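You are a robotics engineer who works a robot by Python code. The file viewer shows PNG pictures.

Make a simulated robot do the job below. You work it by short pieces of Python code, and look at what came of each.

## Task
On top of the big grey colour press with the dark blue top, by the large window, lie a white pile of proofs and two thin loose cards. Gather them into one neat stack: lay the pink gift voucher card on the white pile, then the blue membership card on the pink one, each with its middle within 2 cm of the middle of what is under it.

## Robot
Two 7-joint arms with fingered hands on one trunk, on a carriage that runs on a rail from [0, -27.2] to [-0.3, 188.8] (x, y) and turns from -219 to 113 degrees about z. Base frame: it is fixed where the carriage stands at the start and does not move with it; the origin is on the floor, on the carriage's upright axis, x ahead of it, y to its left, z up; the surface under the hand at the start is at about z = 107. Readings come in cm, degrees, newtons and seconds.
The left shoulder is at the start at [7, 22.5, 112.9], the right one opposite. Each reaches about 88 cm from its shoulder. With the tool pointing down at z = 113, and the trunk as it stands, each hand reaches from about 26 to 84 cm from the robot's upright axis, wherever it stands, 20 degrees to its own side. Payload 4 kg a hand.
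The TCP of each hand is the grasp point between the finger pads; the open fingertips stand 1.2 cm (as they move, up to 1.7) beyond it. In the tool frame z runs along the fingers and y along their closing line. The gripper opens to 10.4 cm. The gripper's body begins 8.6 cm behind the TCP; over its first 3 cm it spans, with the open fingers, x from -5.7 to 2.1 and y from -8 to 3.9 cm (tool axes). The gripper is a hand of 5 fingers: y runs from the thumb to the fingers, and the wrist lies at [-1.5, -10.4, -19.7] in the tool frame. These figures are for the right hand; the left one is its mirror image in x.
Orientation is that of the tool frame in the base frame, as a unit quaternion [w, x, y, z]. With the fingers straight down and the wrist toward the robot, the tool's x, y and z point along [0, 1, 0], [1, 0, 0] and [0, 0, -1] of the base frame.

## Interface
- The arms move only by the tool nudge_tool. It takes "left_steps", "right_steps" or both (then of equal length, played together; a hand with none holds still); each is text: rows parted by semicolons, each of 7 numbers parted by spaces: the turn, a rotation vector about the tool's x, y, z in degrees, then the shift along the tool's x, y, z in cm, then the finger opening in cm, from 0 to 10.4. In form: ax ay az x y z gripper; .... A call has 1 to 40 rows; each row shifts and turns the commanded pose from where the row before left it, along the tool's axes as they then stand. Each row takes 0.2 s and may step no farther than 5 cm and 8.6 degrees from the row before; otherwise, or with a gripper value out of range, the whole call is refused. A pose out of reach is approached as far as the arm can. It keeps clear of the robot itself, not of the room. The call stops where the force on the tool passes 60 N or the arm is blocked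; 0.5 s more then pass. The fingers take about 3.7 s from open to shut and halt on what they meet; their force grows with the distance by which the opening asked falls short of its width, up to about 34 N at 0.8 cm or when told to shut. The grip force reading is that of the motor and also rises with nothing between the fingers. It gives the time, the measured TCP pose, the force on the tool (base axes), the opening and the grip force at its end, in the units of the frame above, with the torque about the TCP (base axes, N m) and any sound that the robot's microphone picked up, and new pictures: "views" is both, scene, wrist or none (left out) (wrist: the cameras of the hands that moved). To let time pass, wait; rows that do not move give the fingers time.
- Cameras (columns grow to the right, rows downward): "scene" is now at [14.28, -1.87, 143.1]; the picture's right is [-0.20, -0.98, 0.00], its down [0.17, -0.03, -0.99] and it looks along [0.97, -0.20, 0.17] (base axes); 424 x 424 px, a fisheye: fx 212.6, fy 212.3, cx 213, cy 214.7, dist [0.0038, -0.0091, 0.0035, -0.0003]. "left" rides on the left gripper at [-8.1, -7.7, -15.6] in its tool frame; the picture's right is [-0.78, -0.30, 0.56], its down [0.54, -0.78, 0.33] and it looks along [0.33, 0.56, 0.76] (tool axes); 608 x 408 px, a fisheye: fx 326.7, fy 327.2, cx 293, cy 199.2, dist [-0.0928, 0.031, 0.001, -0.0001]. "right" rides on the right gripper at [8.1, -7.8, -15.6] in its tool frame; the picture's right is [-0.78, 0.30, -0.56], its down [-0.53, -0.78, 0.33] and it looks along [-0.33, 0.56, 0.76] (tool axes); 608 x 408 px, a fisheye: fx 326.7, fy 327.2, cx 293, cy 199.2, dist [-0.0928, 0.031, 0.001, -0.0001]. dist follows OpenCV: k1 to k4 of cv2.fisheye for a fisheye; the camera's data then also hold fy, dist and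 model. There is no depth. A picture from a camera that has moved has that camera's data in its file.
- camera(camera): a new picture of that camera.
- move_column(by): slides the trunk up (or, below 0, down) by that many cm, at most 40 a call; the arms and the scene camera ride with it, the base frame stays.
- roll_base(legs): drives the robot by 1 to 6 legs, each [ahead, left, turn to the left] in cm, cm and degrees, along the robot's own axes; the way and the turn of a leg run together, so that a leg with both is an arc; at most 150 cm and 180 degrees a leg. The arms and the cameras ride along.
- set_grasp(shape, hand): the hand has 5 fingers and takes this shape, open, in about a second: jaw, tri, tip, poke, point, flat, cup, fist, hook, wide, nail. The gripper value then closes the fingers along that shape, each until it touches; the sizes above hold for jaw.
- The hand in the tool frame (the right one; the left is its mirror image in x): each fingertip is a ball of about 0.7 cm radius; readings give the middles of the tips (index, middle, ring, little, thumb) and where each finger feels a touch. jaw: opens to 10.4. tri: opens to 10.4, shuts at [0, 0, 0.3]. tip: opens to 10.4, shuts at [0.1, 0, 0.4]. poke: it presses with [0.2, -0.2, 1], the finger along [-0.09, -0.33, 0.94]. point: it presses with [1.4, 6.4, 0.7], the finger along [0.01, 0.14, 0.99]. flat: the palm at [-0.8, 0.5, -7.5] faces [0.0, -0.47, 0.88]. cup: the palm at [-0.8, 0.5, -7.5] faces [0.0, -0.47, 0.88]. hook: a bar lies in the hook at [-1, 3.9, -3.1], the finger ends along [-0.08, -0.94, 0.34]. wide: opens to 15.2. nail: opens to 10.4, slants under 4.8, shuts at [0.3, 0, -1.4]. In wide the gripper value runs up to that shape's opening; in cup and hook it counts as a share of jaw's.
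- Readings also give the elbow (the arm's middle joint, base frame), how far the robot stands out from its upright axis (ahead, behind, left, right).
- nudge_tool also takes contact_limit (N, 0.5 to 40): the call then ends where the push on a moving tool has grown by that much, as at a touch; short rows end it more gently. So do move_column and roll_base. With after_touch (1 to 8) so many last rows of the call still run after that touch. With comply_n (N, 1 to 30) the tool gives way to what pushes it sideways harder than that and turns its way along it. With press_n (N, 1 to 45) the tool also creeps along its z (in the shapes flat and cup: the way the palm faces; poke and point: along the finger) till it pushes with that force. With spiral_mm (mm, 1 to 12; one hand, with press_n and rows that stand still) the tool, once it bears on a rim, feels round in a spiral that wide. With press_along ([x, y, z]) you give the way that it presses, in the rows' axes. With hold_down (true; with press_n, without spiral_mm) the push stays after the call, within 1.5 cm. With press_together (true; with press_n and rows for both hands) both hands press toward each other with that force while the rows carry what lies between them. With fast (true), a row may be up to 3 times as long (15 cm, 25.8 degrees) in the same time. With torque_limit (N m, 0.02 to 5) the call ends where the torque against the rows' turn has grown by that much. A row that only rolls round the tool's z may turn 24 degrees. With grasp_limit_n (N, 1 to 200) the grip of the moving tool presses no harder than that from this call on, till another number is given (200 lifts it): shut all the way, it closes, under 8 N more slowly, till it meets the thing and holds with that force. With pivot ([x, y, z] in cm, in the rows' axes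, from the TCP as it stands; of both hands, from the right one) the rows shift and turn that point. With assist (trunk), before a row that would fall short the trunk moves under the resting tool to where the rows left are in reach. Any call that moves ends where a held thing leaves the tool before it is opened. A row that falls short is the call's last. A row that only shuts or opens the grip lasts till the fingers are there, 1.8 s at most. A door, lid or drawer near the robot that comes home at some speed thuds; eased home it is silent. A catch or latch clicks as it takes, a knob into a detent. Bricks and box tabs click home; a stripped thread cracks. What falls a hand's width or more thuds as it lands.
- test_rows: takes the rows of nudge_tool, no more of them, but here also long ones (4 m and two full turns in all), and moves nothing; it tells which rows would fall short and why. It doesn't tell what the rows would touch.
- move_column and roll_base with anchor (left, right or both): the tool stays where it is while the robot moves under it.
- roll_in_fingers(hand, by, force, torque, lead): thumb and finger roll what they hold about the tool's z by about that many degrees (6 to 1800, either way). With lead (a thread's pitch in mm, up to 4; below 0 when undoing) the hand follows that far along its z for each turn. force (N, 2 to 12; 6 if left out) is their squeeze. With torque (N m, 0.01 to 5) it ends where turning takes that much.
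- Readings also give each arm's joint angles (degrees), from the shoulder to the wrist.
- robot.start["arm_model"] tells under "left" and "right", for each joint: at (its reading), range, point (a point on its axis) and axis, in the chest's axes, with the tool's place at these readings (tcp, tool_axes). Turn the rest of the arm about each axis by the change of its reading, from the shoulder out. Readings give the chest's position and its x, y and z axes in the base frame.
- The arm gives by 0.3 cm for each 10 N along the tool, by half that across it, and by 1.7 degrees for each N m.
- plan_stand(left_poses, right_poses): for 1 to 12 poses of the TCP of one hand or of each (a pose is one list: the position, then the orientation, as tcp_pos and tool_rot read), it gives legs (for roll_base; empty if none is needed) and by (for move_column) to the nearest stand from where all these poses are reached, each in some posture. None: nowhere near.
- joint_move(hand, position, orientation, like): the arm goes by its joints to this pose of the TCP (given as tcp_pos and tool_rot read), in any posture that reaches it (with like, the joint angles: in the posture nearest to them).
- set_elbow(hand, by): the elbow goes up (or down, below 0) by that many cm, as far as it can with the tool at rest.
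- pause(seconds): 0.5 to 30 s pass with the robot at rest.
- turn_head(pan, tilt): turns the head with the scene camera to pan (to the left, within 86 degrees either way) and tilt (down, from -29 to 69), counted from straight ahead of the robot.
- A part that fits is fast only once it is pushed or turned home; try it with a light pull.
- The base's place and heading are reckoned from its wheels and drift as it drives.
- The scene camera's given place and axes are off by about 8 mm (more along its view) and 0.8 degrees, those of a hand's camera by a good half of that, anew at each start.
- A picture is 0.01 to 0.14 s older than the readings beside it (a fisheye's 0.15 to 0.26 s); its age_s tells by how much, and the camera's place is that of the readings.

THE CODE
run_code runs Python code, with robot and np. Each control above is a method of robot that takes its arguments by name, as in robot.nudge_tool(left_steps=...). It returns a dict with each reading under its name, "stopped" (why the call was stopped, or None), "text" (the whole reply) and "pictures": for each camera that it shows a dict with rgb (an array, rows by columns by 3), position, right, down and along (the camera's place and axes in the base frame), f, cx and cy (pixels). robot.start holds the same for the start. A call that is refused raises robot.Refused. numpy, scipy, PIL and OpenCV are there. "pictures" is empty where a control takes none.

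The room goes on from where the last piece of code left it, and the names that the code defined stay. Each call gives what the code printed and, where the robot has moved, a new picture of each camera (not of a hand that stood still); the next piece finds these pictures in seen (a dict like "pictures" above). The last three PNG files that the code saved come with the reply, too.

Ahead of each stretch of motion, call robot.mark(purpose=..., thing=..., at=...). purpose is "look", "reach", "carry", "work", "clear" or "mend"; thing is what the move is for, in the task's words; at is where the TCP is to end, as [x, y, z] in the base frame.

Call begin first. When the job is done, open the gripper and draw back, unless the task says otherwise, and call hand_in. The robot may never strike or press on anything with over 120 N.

Request:
begin()

```text
The code runs in /workdir/runs/start0.
clock: 0.0
left_tcp_pos: [61.58, 9.44, 141.0]
left_tool_rot: [0.0, 0.707, 0.708, 0.0]
left_force: [0.3, 0.8, 0.0]
left_moment: [-0.02, -0.01, 0.01]
left_finger_gap: 10.34
left_finger_force: 0.0
left_shape: jaw
left_fingertips: [[-0.56, 5.82, 0.33], [1.07, 5.91, 0.36], [2.72, 6.01, 0.0], [4.28, 5.75, -1.89], [-0.06, -5.86, 0.19]]
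left_joint angles: [133.9, -6.2, -49.1, 10.6, 51.4, -103.6, 14.6]
left_elbow: [30.36, 17.48, 137.24]
right_tcp_pos: [54.46, -30.58, 141.81]
right_tool_rot: [0.001, 0.707, 0.707, 0.0]
right_force: [0.6, -0.1, -0.3]
right_moment: [-0.03, 0.01, -0.02]
right_finger_gap: 10.38
right_finger_force: 0.0
right_shape: jaw
right_fingertips: [[0.59, 5.73, 0.3], [-1.02, 5.98, 0.34], [-2.77, 5.89, 0.0], [-4.28, 5.67, -1.95], [0.02, -5.82, 0.17]]
right_joint angles: [135.9, 31.5, -73.0, 48.4, -98.9, 111.2, -163.7]
right_elbow: [27.17, -38.99, 134.87]
trunk travel left (down, up): [-62.4, 31.6]
robot x, y, heading: [-0.14, 0.12, 0.1]
stands out: [69.2, 22.8, 210.9, 49.2]
chest position: [0.03, 0.02, 112.85]
chest axes: [[1.0, 0.0, 0.0], [0.0, 1.0, 0.0], [0.0, 0.0, 1.0]]
head pan, tilt: [-11.4, -9.9]
at 0 s; pictures: scene, right, left
```

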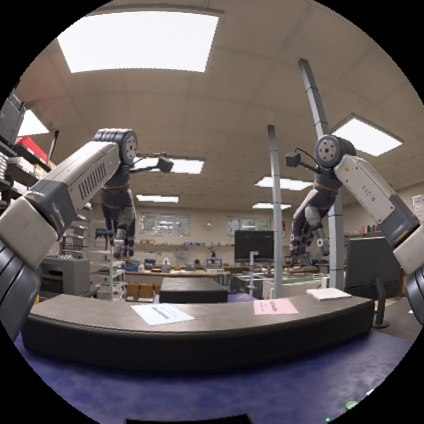

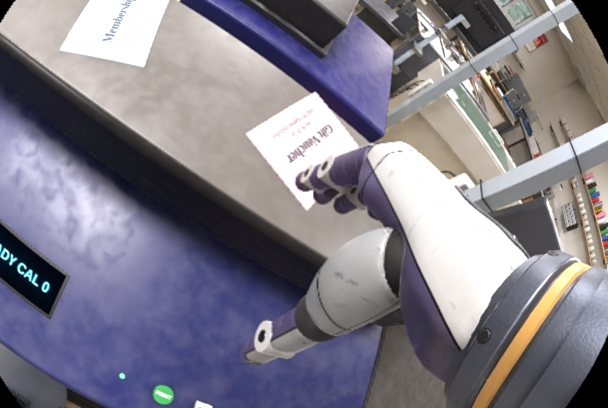

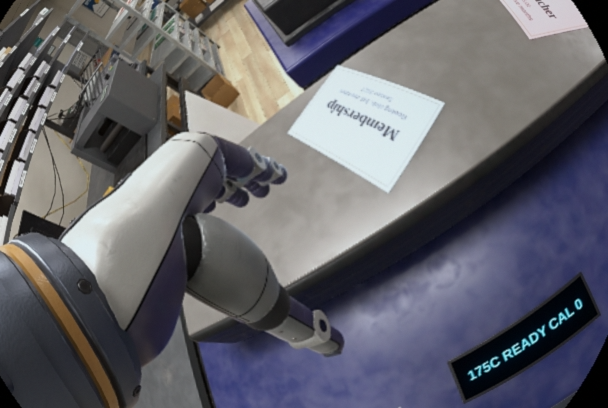

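```python
import cv2
from PIL import Image
s=robot.start
for k,v in s.items():
    if k not in('pictures','text'): print(k,v)
for k,p in s['pictures'].items():
    print(k,{a:b for a,b in p.items() if a!='rgb'})
    Image.fromarray(p['rgb']).resize((p['rgb'].shape[1]*3,p['rgb'].shape[0]*3),Image.BICUBIC).save(f'{k}0.png')
```

```text
stopped None
clock 0.0
left_tcp_pos [61.58, 9.44, 141.0]
left_tool_rot [0.0, 0.707, 0.708, 0.0]
left_force [0.3, 0.8, 0.0]
left_moment [-0.02, -0.01, 0.01]
left_finger_gap 10.34
left_finger_force 0.0
left_shape jaw
left_fingertips [[-0.56, 5.82, 0.33], [1.07, 5.91, 0.36], [2.72, 6.01, 0.0], [4.28, 5.75, -1.89], [-0.06, -5.86, 0.19]]
left_joint angles [133.9, -6.2, -49.1, 10.6, 51.4, -103.6, 14.6]
left_elbow [30.36, 17.48, 137.24]
right_tcp_pos [54.46, -30.58, 141.81]
right_tool_rot [0.001, 0.707, 0.707, 0.0]
right_force [0.6, -0.1, -0.3]
right_moment [-0.03, 0.01, -0.02]
right_finger_gap 10.38
right_finger_force 0.0
right_shape jaw
right_fingertips [[0.59, 5.73, 0.3], [-1.02, 5.98, 0.34], [-2.77, 5.89, 0.0], [-4.28, 5.67, -1.95], [0.02, -5.82, 0.17]]
right_joint angles [135.9, 31.5, -73.0, 48.4, -98.9, 111.2, -163.7]
right_elbow [27.17, -38.99, 134.87]
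trunk travel left (down, up) [-62.4, 31.6]
robot x, y, heading [-0.14, 0.12, 0.1]
stands out [69.2, 22.8, 210.9, 49.2]
chest position [0.03, 0.02, 112.85]
chest axes [[1.0, 0.0, 0.0], [0.0, 1.0, 0.0], [0.0, 0.0, 1.0]]
head pan, tilt [-11.4, -9.9]
arm_model {'left': {'at': [133.92, -6.21, -49.13, 10.56, 51.36, -103.64, 14.61], 'range': [[-66.0, 170.0], [-23.0, 147.0], [-147.0, 147.0], [2.0, 144.0], [-164.0, 164.0], [-115.0, 115.0], [-172.0, 172.0]], 'point': [[7.0, 15.5, 0.0], [7.0, 22.5, 0.0], [14.3, 21.4, 7.03], [30.32, 17.32, 24.28], [37.83, 16.26, 31.44], [51.1, 10.95, 47.84], [54.41, 10.95, 43.45]], 'axis': [[0.0, -1.0, 0.0], [-0.6937, 0.0, 0.7202], [-0.716, 0.1081, -0.6897], [0.4736, -0.6505, -0.5937], [-0.6099, 0.2441, -0.754], [-0.2005, -0.968, -0.1512], [-0.6013, -0.0002, 0.7991]], 'slides': [False, False, False, False, False, False, False], 'tcp': [61.54, 9.45, 28.11], 'tool_axes': [[-0.0011, 1.0, -0.0005], [1.0, 0.0011, -0.0007], [-0.0007, -0.0005, -1.0]]}, 'right': {'at': [135.93, 31.55, -73.01, 48.41, -98.91, 111.21, -163.67], 'range': [[-66.0, 170.0], [-23.0, 147.0], [-147.0, 147.0], [2.0, 144.0], [-164.0, 164.0], [-115.0, 115.0], [-172.0, 172.0]], 'point': [[7.0, -15.5, 0.0], [7.0, -22.5, 0.0], [13.04, -27.84, 6.25], [27.43, -38.66, 21.94], [33.22, -37.84, 30.58], [44.02, -32.13, 48.59], [47.33, -32.13, 44.2]], 'axis': [[0.0, -1.0, 0.0], [0.7185, 0.0, -0.6955], [0.5927, -0.5232, 0.6123], [-0.7935, -0.2491, 0.5553], [0.4967, 0.2623, 0.8274], [-0.2246, 0.9596, -0.1694], [0.6019, -0.0001, -0.7986]], 'slides': [False, False, False, False, False, False, False], 'tcp': [54.47, -30.63, 28.86], 'tool_axes': [[0.0, 1.0, -0.0001], [1.0, 0.0, 0.0001], [0.0001, -0.0001, -1.0]]}}
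scene {'position': array([ 14.28,  -1.87, 143.1 ]), 'right': array([-0.1979, -0.9802,  0.    ]), 'down': array([ 0.1685, -0.034 , -0.9851]), 'along': array([ 0.9656, -0.195 ,  0.1719]), 'f': 212.6, 'cx': 213.0, 'cy': 214.7, 'fy': 212.3, 'dist': array([ 0.0038, -0.0091,  0.0035, -0.0003]), 'model': 'fisheye', 'age_s': 0.215}
right {'position': array([ 46.75, -22.51, 157.36]), 'right': array([ 0.2945, -0.7762,  0.5576]), 'down': array([-0.7773, -0.5339, -0.3327]), 'along': array([ 0.556 , -0.3354, -0.7605]), 'f': 326.7, 'cx': 293.0, 'cy': 199.2, 'fy': 327.2, 'dist': array([-0.0928,  0.031 ,  0.001 , -0.0001]), 'model': 'fisheye', 'age_s': 0.2}
left {'position': array([ 53.73,   1.24, 156.57]), 'right': array([-0.2954, -0.7771, -0.5558]), 'down': array([-0.7767,  0.534 , -0.3338]), 'along': array([ 0.5563,  0.333 , -0.7613]), 'f': 326.7, 'cx': 293.0, 'cy': 199.2, 'fy': 327.2, 'dist': array([-0.0928,  0.031 ,  0.001 , -0.0001]), 'model': 'fisheye', 'age_s': 0.19}
at 0 s; pictures: scene0.png, right0.png, left0.png
```

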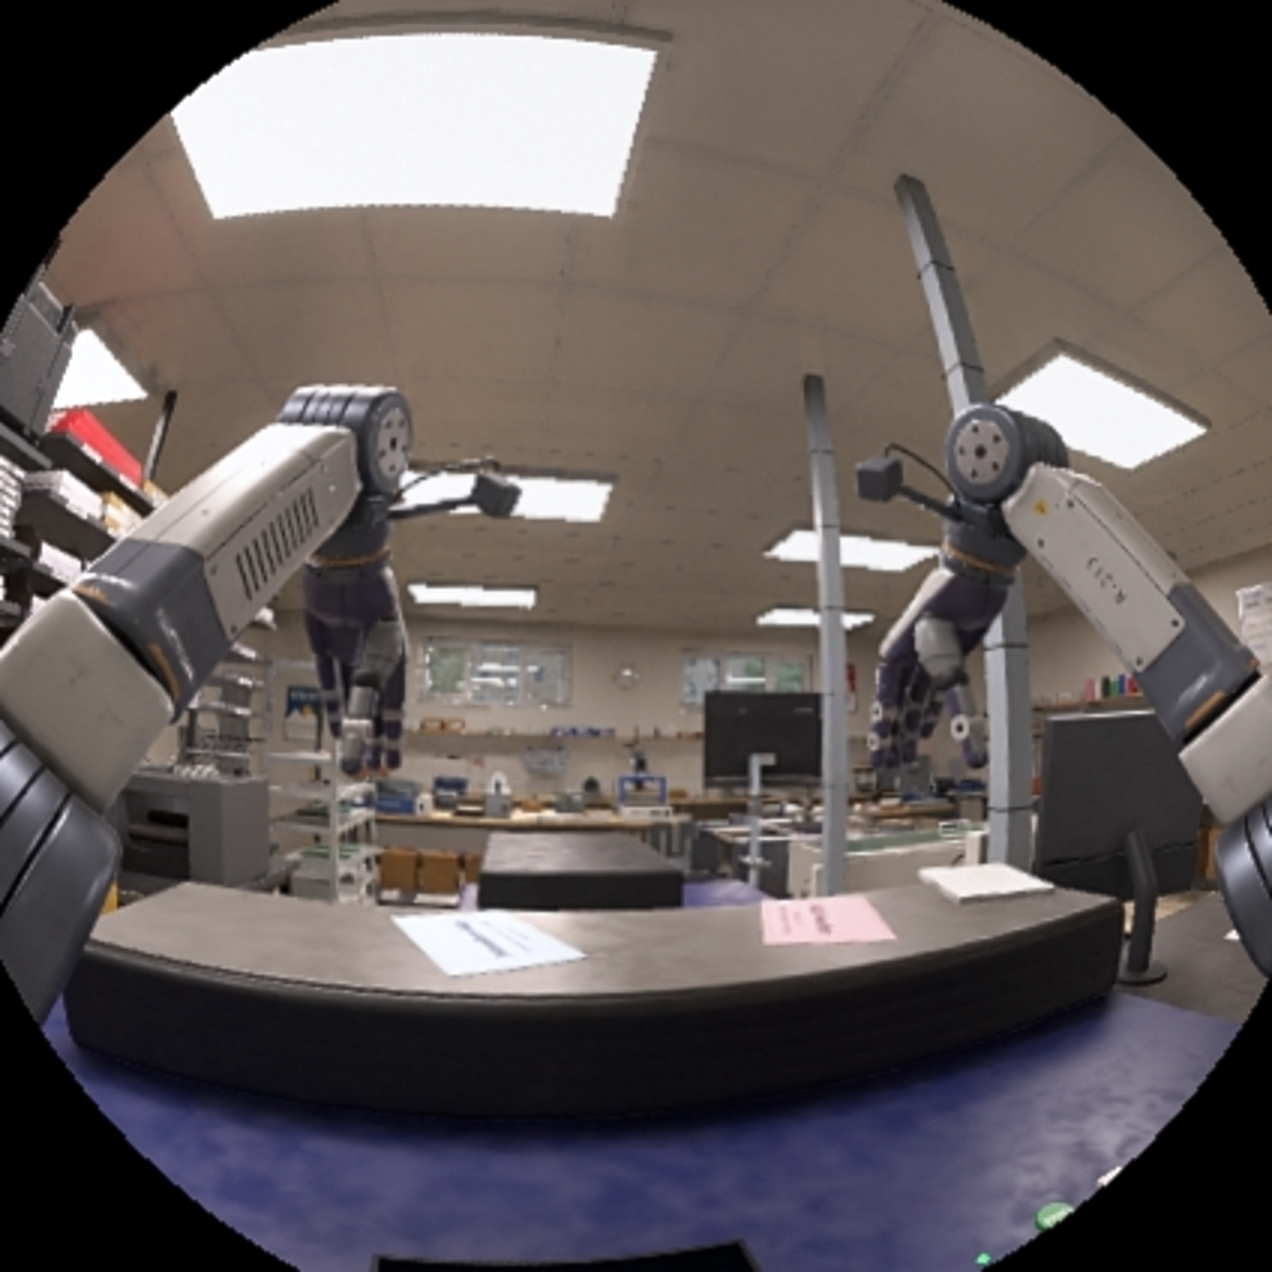

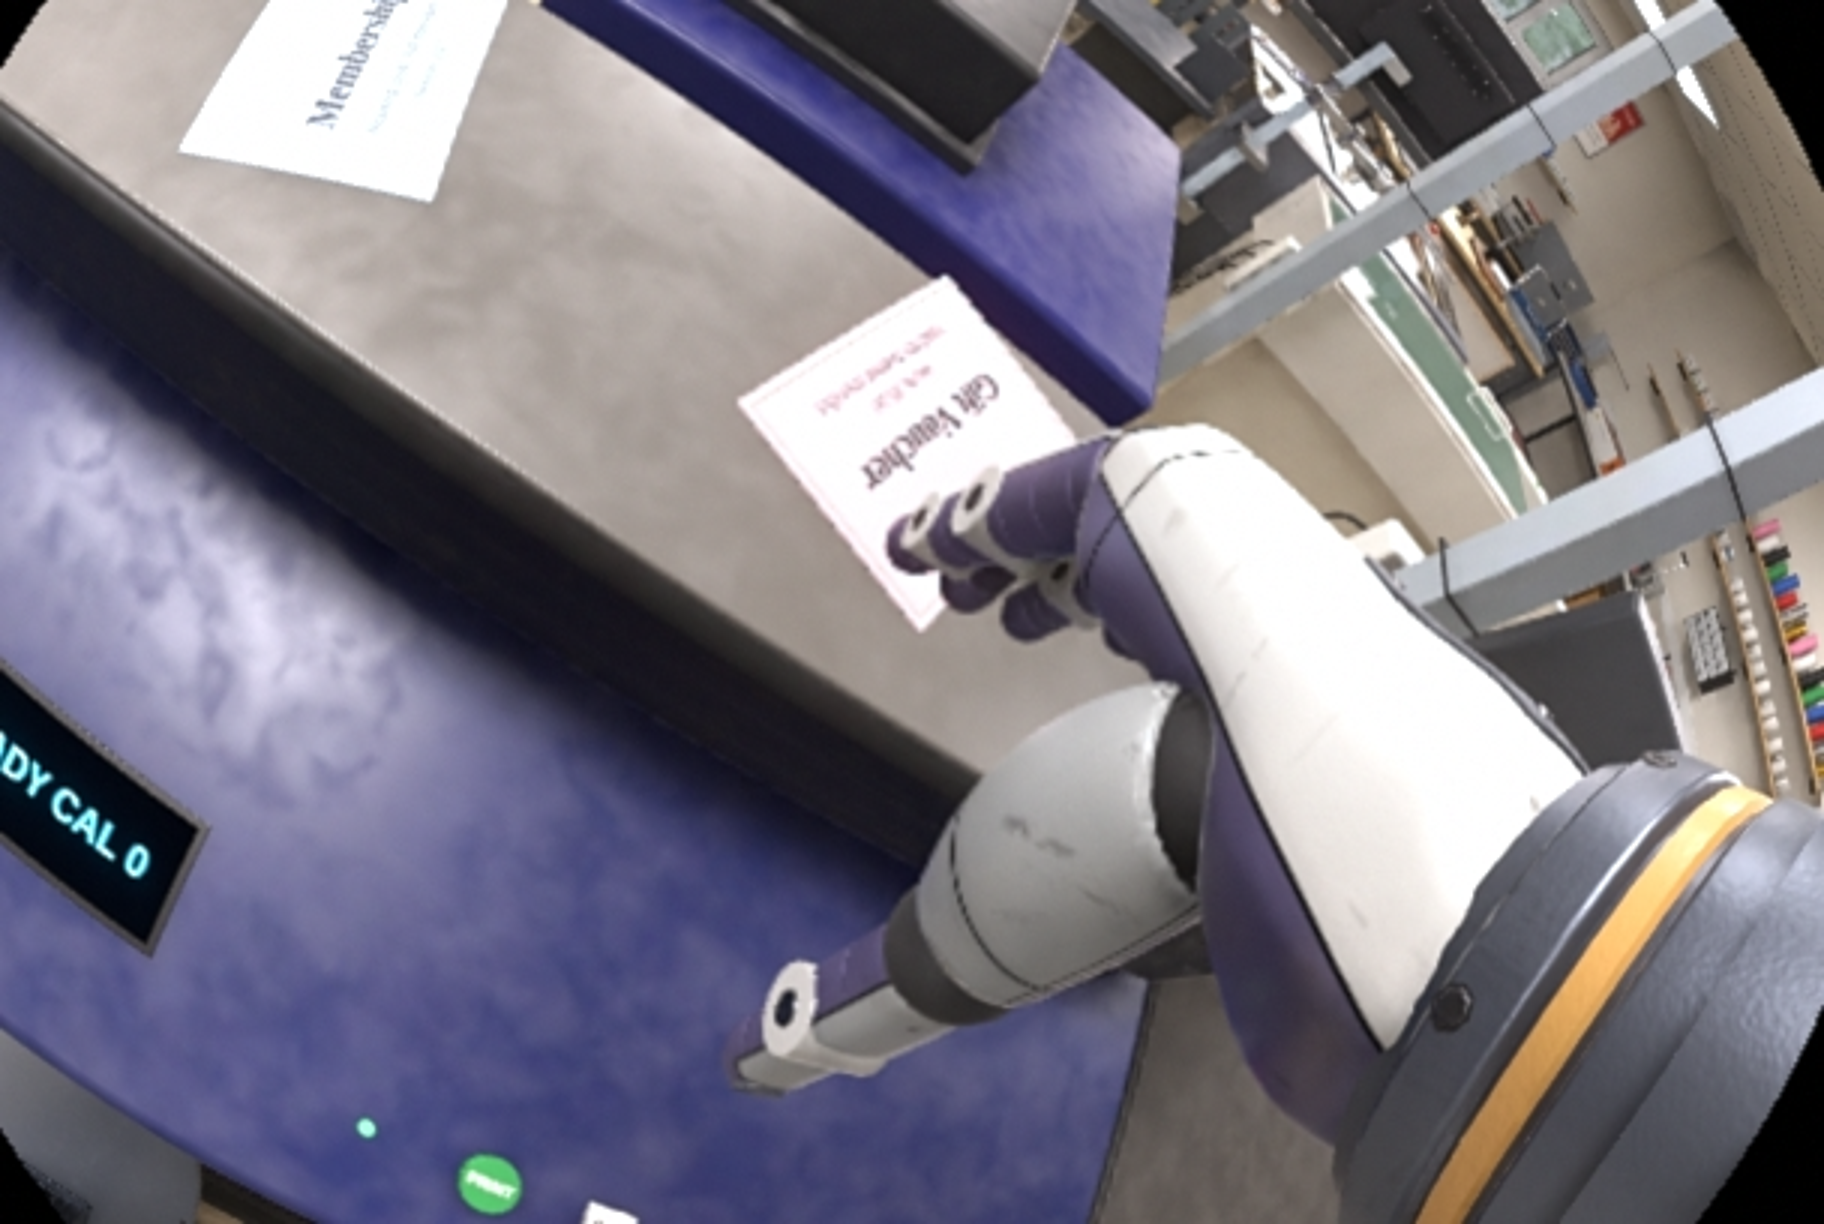

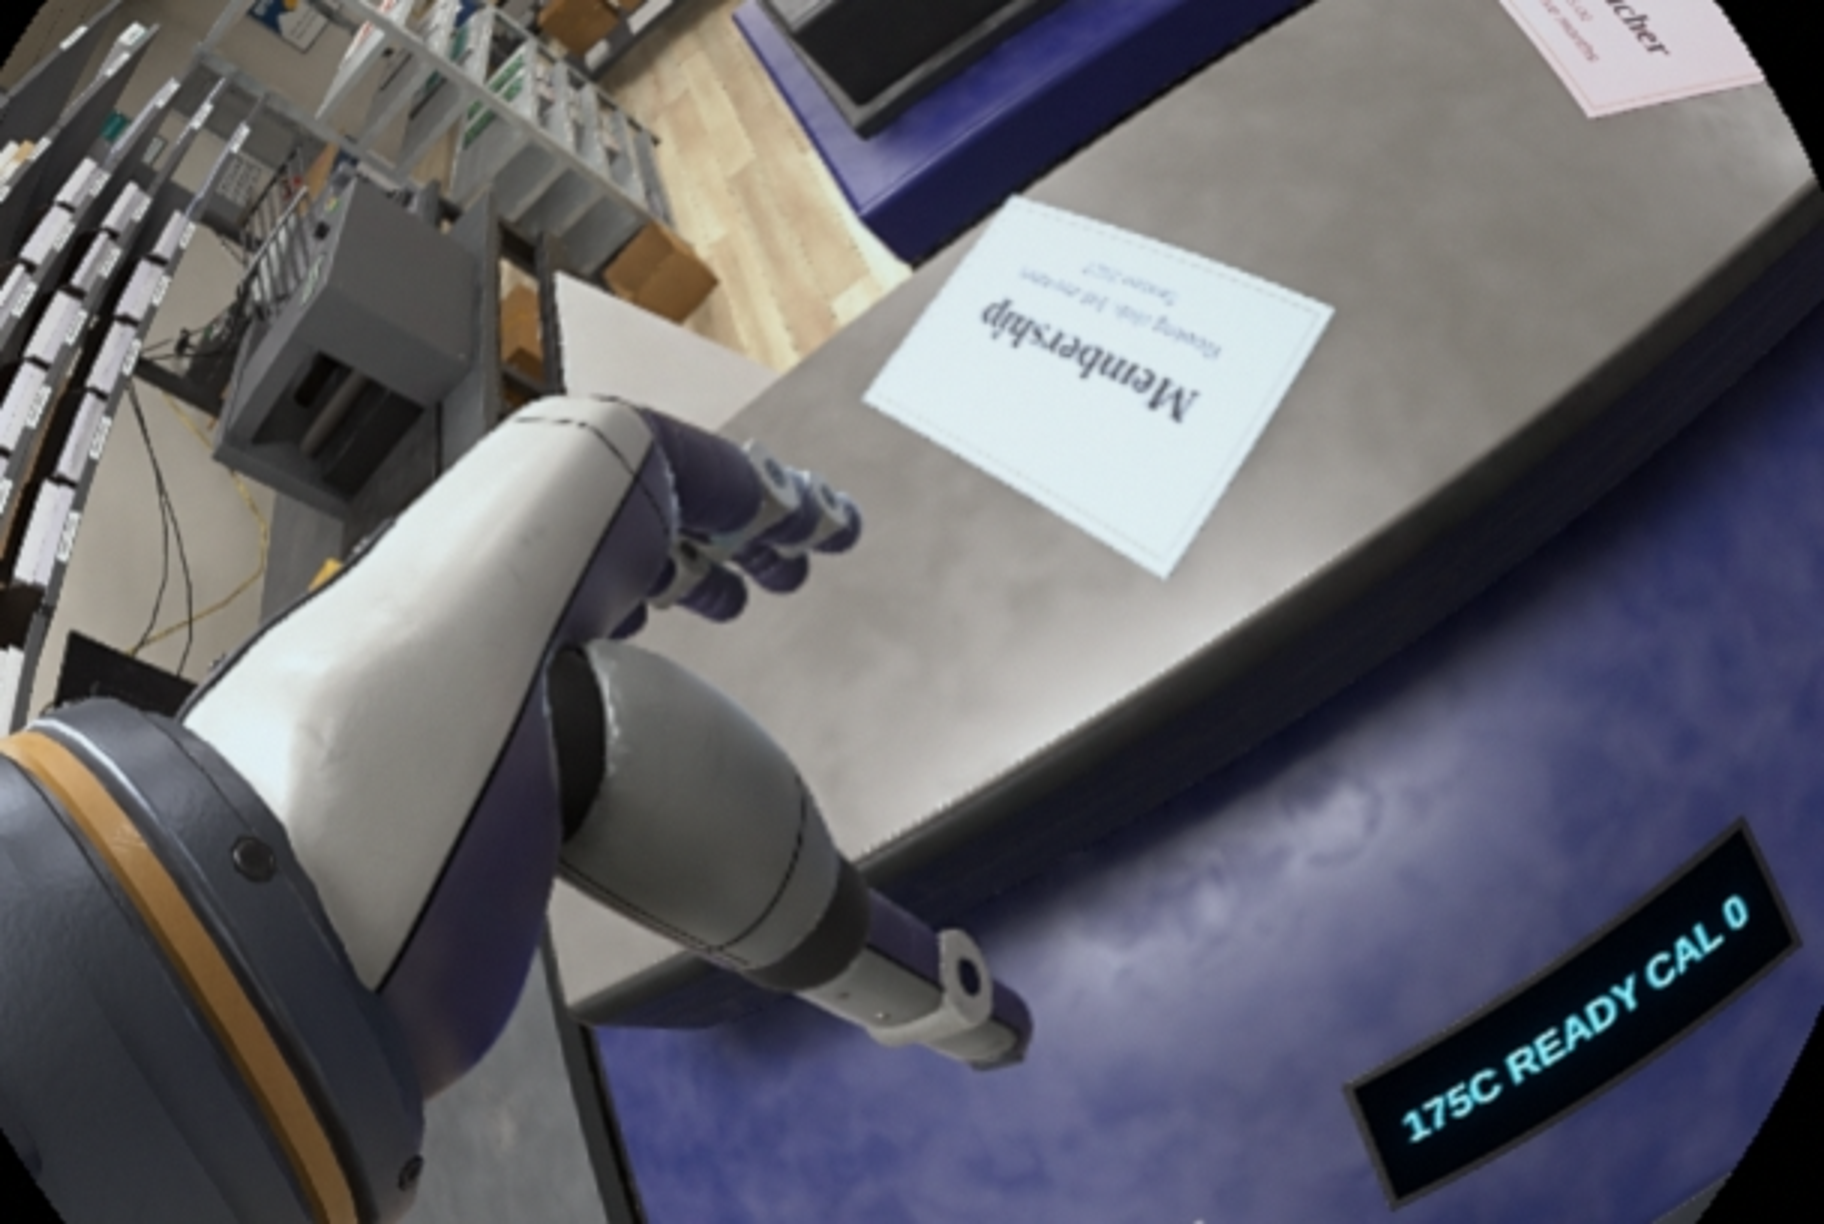

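```python
from scipy.spatial.transform import Rotation as Rot
from scipy.optimize import least_squares
np.set_printoptions(precision=2,suppress=True,linewidth=160)
def KD(p):
    return np.array([[p['f'],0,p['cx']],[0,p['fy'],p['cy']],[0,0,1.]]),np.array(p['dist'],float)
def ray(p,uv):
    K,D=KD(p)
    x=(uv[0]-K[0,2])/K[0,0]; y=(uv[1]-K[1,2])/K[1,1]
    td=np.hypot(x,y); t=td
    for i in range(30):
        f=t*(1+D[0]*t**2+D[1]*t**4+D[2]*t**6+D[3]*t**8)-td
        df=1+3*D[0]*t**2+5*D[1]*t**4+7*D[2]*t**6+9*D[3]*t**8
        t-=f/df
    c=np.array([np.sin(t)*x/max(td,1e-9),np.sin(t)*y/max(td,1e-9),np.cos(t)])
    d=c[0]*p['right']+c[1]*p['down']+c[2]*p['along']
    return np.array(p['position'],float),d/np.linalg.norm(d)
def proj(p,X):
    K,D=KD(p)
    X=np.asarray(X,float)-p['position']
    x=X@p['right'];y=X@p['down'];z=X@p['along']
    r=np.hypot(x,y)+1e-12;t=np.arctan2(r,z)
    td=t*(1+D[0]*t**2+D[1]*t**4+D[2]*t**6+D[3]*t**8)
    return np.stack([K[0,0]*td*x/r+K[0,2],K[1,1]*td*y/r+K[1,2]],-1)
def onz(p,uv,z):
    o,d=ray(p,uv); return o+d*(z-o[2])/d[2]
def tri(obs):
    A=np.zeros((3,3));b=np.zeros(3)
    for p,uv in obs:
        o,d=ray(p,uv);M=np.eye(3)-np.outer(d,d);A+=M;b+=M@o
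    X=np.linalg.solve(A,b)
    return X,[proj(p,X)-np.array(uv) for p,uv in obs]
def u3(x,y,k=3): return ((x+.5)/k-.5,(y+.5)/k-.5)
P0=s['pictures'];S,Rr,L=P0['scene'],P0['right'],P0['left']
print('blue near',tri([(S,u3(449,976)),(Rr,u3(178,151)),(L,u3(1166,578))]))
print('blue right',tri([(S,u3(586,957)),(Rr,u3(433,202)),(L,u3(1335,309))]))
print('blue far',tri([(S,u3(504,910)),(L,u3(1013,194))]))
print('blue left',tri([(S,u3(390,917)),(L,u3(863,399))]))
print('pink nearleft',tri([(S,u3(763,945)),(Rr,u3(737,402)),(L,u3(1590,118))]))
print('pink farleft',tri([(S,u3(762,900)),(Rr,u3(946,275))]))
print('pink nearright',tri([(S,u3(898,939)),(Rr,u3(921,633))]))
print('hand only')
print(tri([(Rr,u3(178,151)),(L,u3(1166,578))]))
print(tri([(Rr,u3(433,202)),(L,u3(1335,309))]))
print(tri([(Rr,u3(737,402)),(L,u3(1590,118))]))
```

```text
blue near (array([ 71.33,   4.24, 122.21]), [array([-0.3 ,  0.58]), array([ 1.45, -3.35]), array([2.98, 1.73])])
blue right (array([ 77.56,  -8.79, 121.99]), [array([-1.  ,  0.73]), array([ 1.56, -3.04]), array([3.76, 0.51])])
blue far (array([ 95.7 ,  -0.26, 122.81]), [array([-1.19,  0.08]), array([ 2.09, -1.73])])
blue left (array([ 89.14,  12.81, 123.12]), [array([-0.02, -0.  ]), array([ 0.05, -0.06])])
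pink nearleft (array([ 78.41, -27.82, 121.53]), [array([-1.91,  0.88]), array([ 3.09, -1.76]), array([3.8 , 0.98])])
pink farleft (array([ 94.14, -34.36, 123.21]), [array([-0.84, -0.27]), array([0.73, 1.8 ])])
pink nearright (array([ 71.75, -41.06, 122.34]), [array([-1.68,  0.04]), array([1.88, 3.36])])
hand only
(array([ 71.78,   4.59, 121.32]), [array([ 1.91, -1.84]), array([1.13, 3.  ])])
(array([ 78.24,  -8.59, 120.98]), [array([ 1.71, -1.72]), array([1.14, 2.45])])
(array([ 78.95, -27.76, 120.81]), [array([ 1.97, -1.99]), array([1.21, 2.55])])
at 0 s; pictures: none, as the robot has not moved
```

```python
def topview(p,z,x0=40,x1=120,y0=-90,y1=80,k=8,grid=10):
    xs=np.arange(x1,x0,-1/k);ys=np.arange(y1,y0,-1/k)
    X,Y=np.meshgrid(xs,ys,indexing='ij')
    uv=proj(p,np.stack([X,Y,np.full_like(X,z)],-1)).astype(np.float32)
    im=cv2.remap(np.ascontiguousarray(p['rgb']),uv[...,0],uv[...,1],cv2.INTER_CUBIC)
    if grid:
        ov=im.copy()
        for x in np.arange(np.ceil(x0/grid)*grid,x1+.1,grid):
            r=int(round((x1-x)*k));cv2.line(ov,(0,r),(im.shape[1],r),(0,255,0),1);cv2.putText(im,f'{x:g}',(2,r-2),0,0.45,(255,255,0),1);cv2.putText(ov,f'{x:g}',(2,r-2),0,0.45,(255,255,0),1)
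        for y in np.arange(np.ceil(y0/grid)*grid,y1+.1,grid):
            c=int(round((y1-y)*k));cv2.line(ov,(c,0),(c,im.shape[0]),(0,255,0),1);cv2.putText(im,f'{y:g}',(c+2,12),0,0.45,(255,255,0),1);cv2.putText(ov,f'{y:g}',(c+2,12),0,0.45,(255,255,0),1)
        im=cv2.addWeighted(im,0.7,ov,0.3,0)
    return im
for k,p in P0.items(): Image.fromarray(topview(p,122)).save(f'top_{k}.png')
```

```text
at 0 s; pictures: top_scene.png, top_right.png, top_left.png
```

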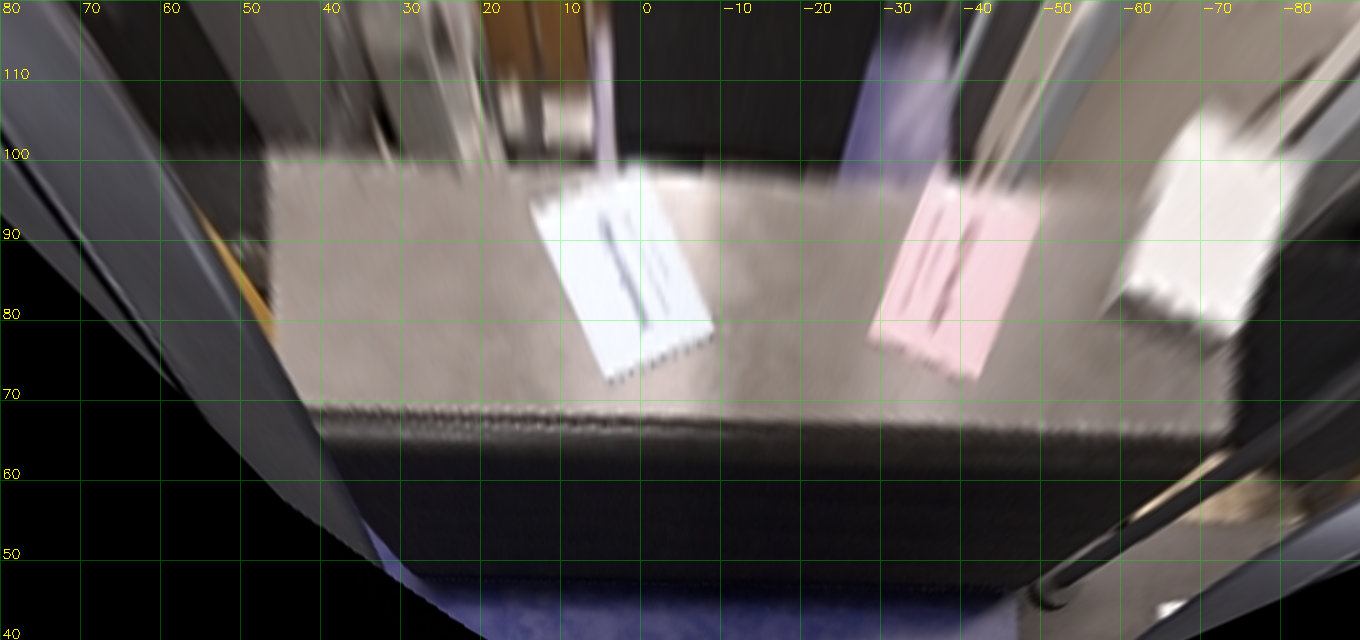

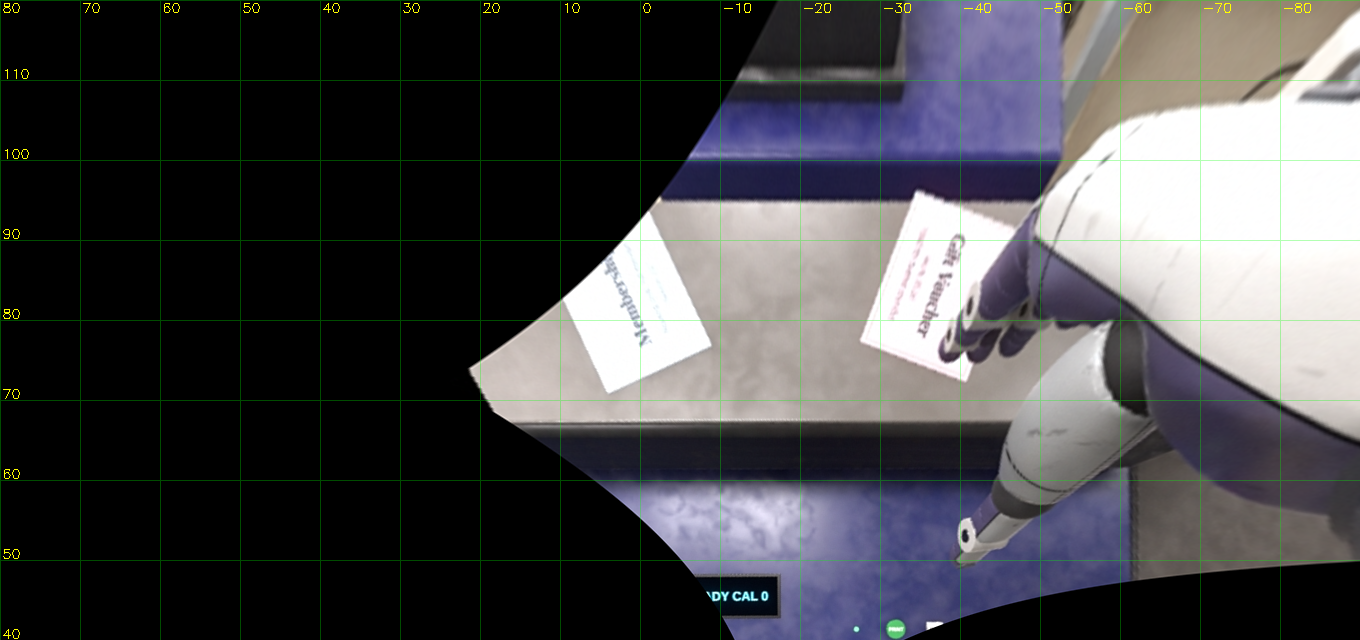

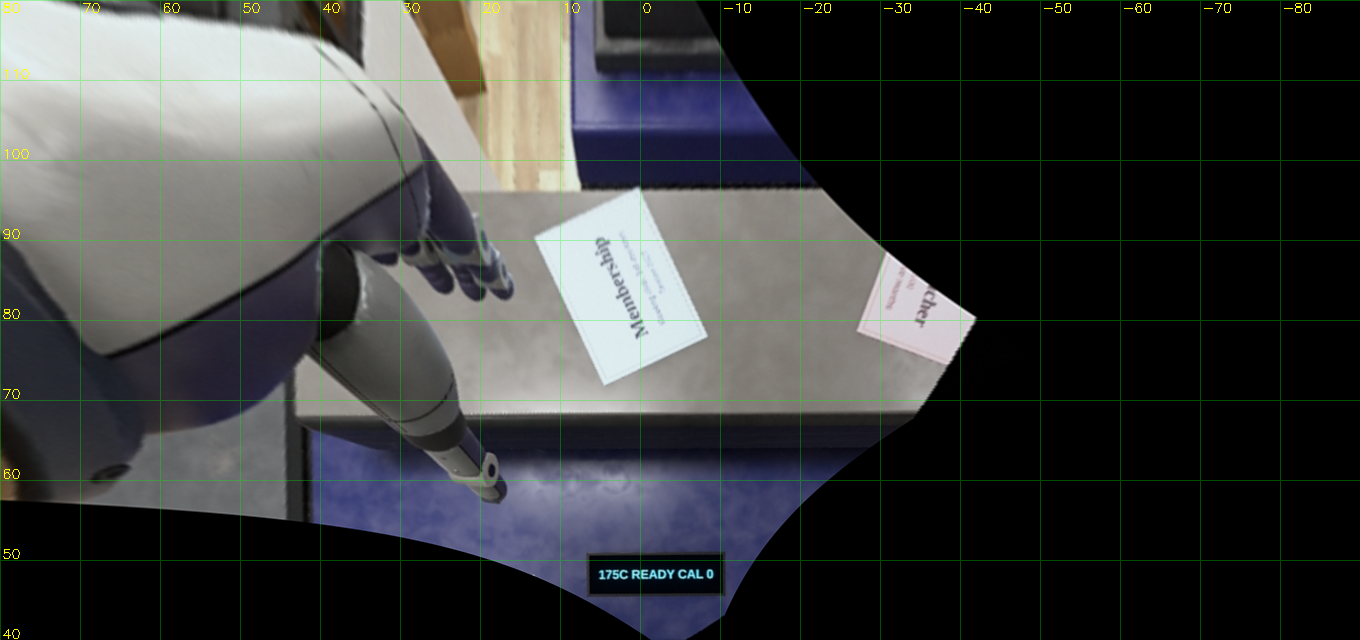

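```python
def show(r,h='right'):
    print('stopped',r['stopped'],'clock',r['clock'])
    for k in r:
        if k.startswith(h) or k in('chest position','robot x, y, heading') or 'sound' in k or 'touch' in k: print(' ',k,r[k])
robot.mark(purpose='reach',thing='pink gift voucher card',at=[54.5,-30.6,168.8])
r=robot.move_column(by=27)
show(r)
robot.mark(purpose='look',thing='white pile of proofs and the two cards',at=[54.5,-30.6,168.8])
r=robot.turn_head(pan=-25,tilt=32)
print(r['text'])
```

```text
stopped None clock 3.5
  right_tcp_pos [54.61, -30.64, 168.58]
  right_tool_rot [0.001, 0.707, 0.707, 0.0]
  right_force [0.1, -0.3, -0.5]
  right_moment [-0.01, 0.0, 0.02]
  right_finger_gap 10.38
  right_finger_force 0.1
  right_shape jaw
  right_fingertips [[0.59, 5.73, 0.3], [-1.02, 5.98, 0.34], [-2.77, 5.89, 0.0], [-4.28, 5.67, -1.95], [0.02, -5.82, 0.17]]
  right_joint angles [135.9, 31.7, -73.4, 48.7, -98.6, 111.0, -163.5]
  right_elbow [27.59, -38.86, 161.83]
  robot x, y, heading [-0.14, 0.12, 0.1]
  chest position [-0.05, 0.07, 139.84]
clock: 5.0
left_tcp_pos: [61.59, 9.44, 168.06]
left_tool_rot: [0.0, 0.707, 0.708, 0.0]
left_force: [-0.1, 0.3, 0.2]
left_moment: [0.02, 0.01, 0.03]
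left_finger_gap: 10.34
left_finger_force: 0.1
left_shape: jaw
left_fingertips: [[-0.56, 5.82, 0.33], [1.07, 5.91, 0.36], [2.72, 6.01, 0.0], [4.28, 5.75, -1.89], [-0.06, -5.86, 0.19]]
left_joint angles: [134.0, -6.1, -51.1, 10.7, 53.4, -103.6, 14.8]
left_elbow: [30.38, 17.06, 164.19]
right_tcp_pos: [54.53, -30.64, 168.74]
right_tool_rot: [0.001, 0.707, 0.707, 0.0]
right_force: [0.2, -0.1, 0.8]
right_moment: [0.03, -0.02, 0.02]
right_finger_gap: 10.38
right_finger_force: 0.2
right_shape: jaw
right_fingertips: [[0.59, 5.73, 0.3], [-1.02, 5.98, 0.34], [-2.77, 5.89, 0.0], [-4.28, 5.67, -1.95], [0.02, -5.82, 0.17]]
right_joint angles: [136.0, 31.7, -73.4, 48.6, -98.6, 111.1, -163.5]
right_elbow: [27.54, -38.8, 161.89]
trunk travel left (down, up): [-89.4, 4.6]
robot x, y, heading: [-0.14, 0.12, 0.1]
stands out: [69.1, 22.8, 210.9, 49.2]
chest position: [-0.08, 0.07, 139.82]
chest axes: [[1.0, 0.0, 0.0], [0.0, 1.0, 0.0], [0.0, 0.0, 1.0]]
head pan, tilt: [-25.0, 31.9]
at 5 s; pictures: scene, right, left
```

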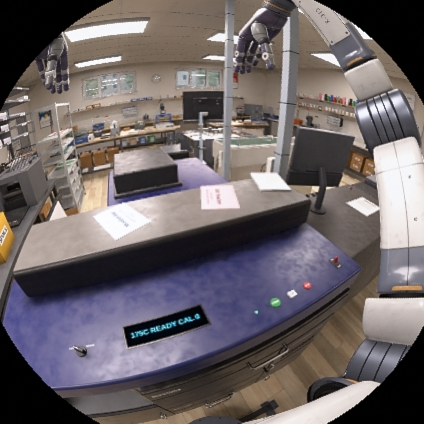

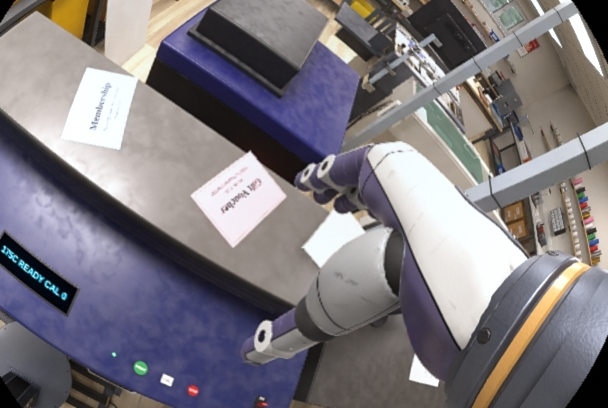

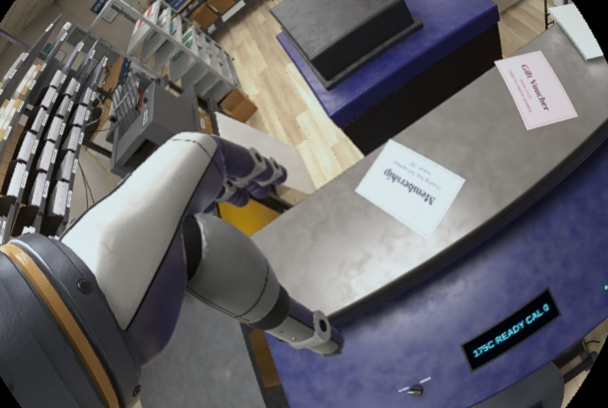

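```python
def snap(cam,n=4):
    ps=[robot.camera(camera=cam)['pictures'][cam] for i in range(n)]
    p=dict(ps[-1]);p['rgb']=np.mean([q['rgb'].astype(float) for q in ps],0).round().astype(np.uint8);p['cam']=cam
    return p
for k in P0:P0[k]['cam']=k
P1={k:snap(k) for k in('scene','right','left')}
def crop(p,u0,v0,u1,v1,k=8,step=10,pts=None,gain=None):
    a=p['rgb'][v0:v1,u0:u1]
    if gain is not None: a=np.clip((a.astype(float)-gain[0])*255/(gain[1]-gain[0]),0,255).astype(np.uint8)
    im=cv2.resize(np.ascontiguousarray(a),None,fx=k,fy=k,interpolation=cv2.INTER_CUBIC)
    for u in range((u0//step+1)*step,u1,step):
        c=int((u-u0+.5)*k);cv2.line(im,(c,0),(c,8),(0,255,0),1);cv2.putText(im,str(u),(c-12,20),0,0.4,(0,255,0),1)
    for v in range((v0//step+1)*step,v1,step):
        c=int((v-v0+.5)*k);cv2.line(im,(0,c),(8,c),(0,255,0),1);cv2.putText(im,str(v),(10,c+4),0,0.4,(0,255,0),1)
    if pts is not None:
        for u,v in pts: cv2.drawMarker(im,(int(round((u-u0+.5)*k-.5)),int(round((v-v0+.5)*k-.5))),(255,0,0),0,11,1)
    return im
def sv(im,n): Image.fromarray(im).save(n)
sv(crop(P1['scene'],80,160,320,260,7),'a.png')
sv(crop(P1['right'],50,50,380,290,5),'b.png')
sv(crop(P1['left'],340,0,608,250,5),'c.png')
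for k,p in P1.items(): print(k,p['position'],p['along'])
```

```text
scene [ 13.93  -4.17 162.71] [ 0.77 -0.36 -0.53]
right [ 46.66 -22.58 184.4 ] [ 0.56 -0.33 -0.76]
left [ 53.78   1.33 183.52] [ 0.55  0.34 -0.76]
at 5 s; pictures: a.png, b.png, c.png
```

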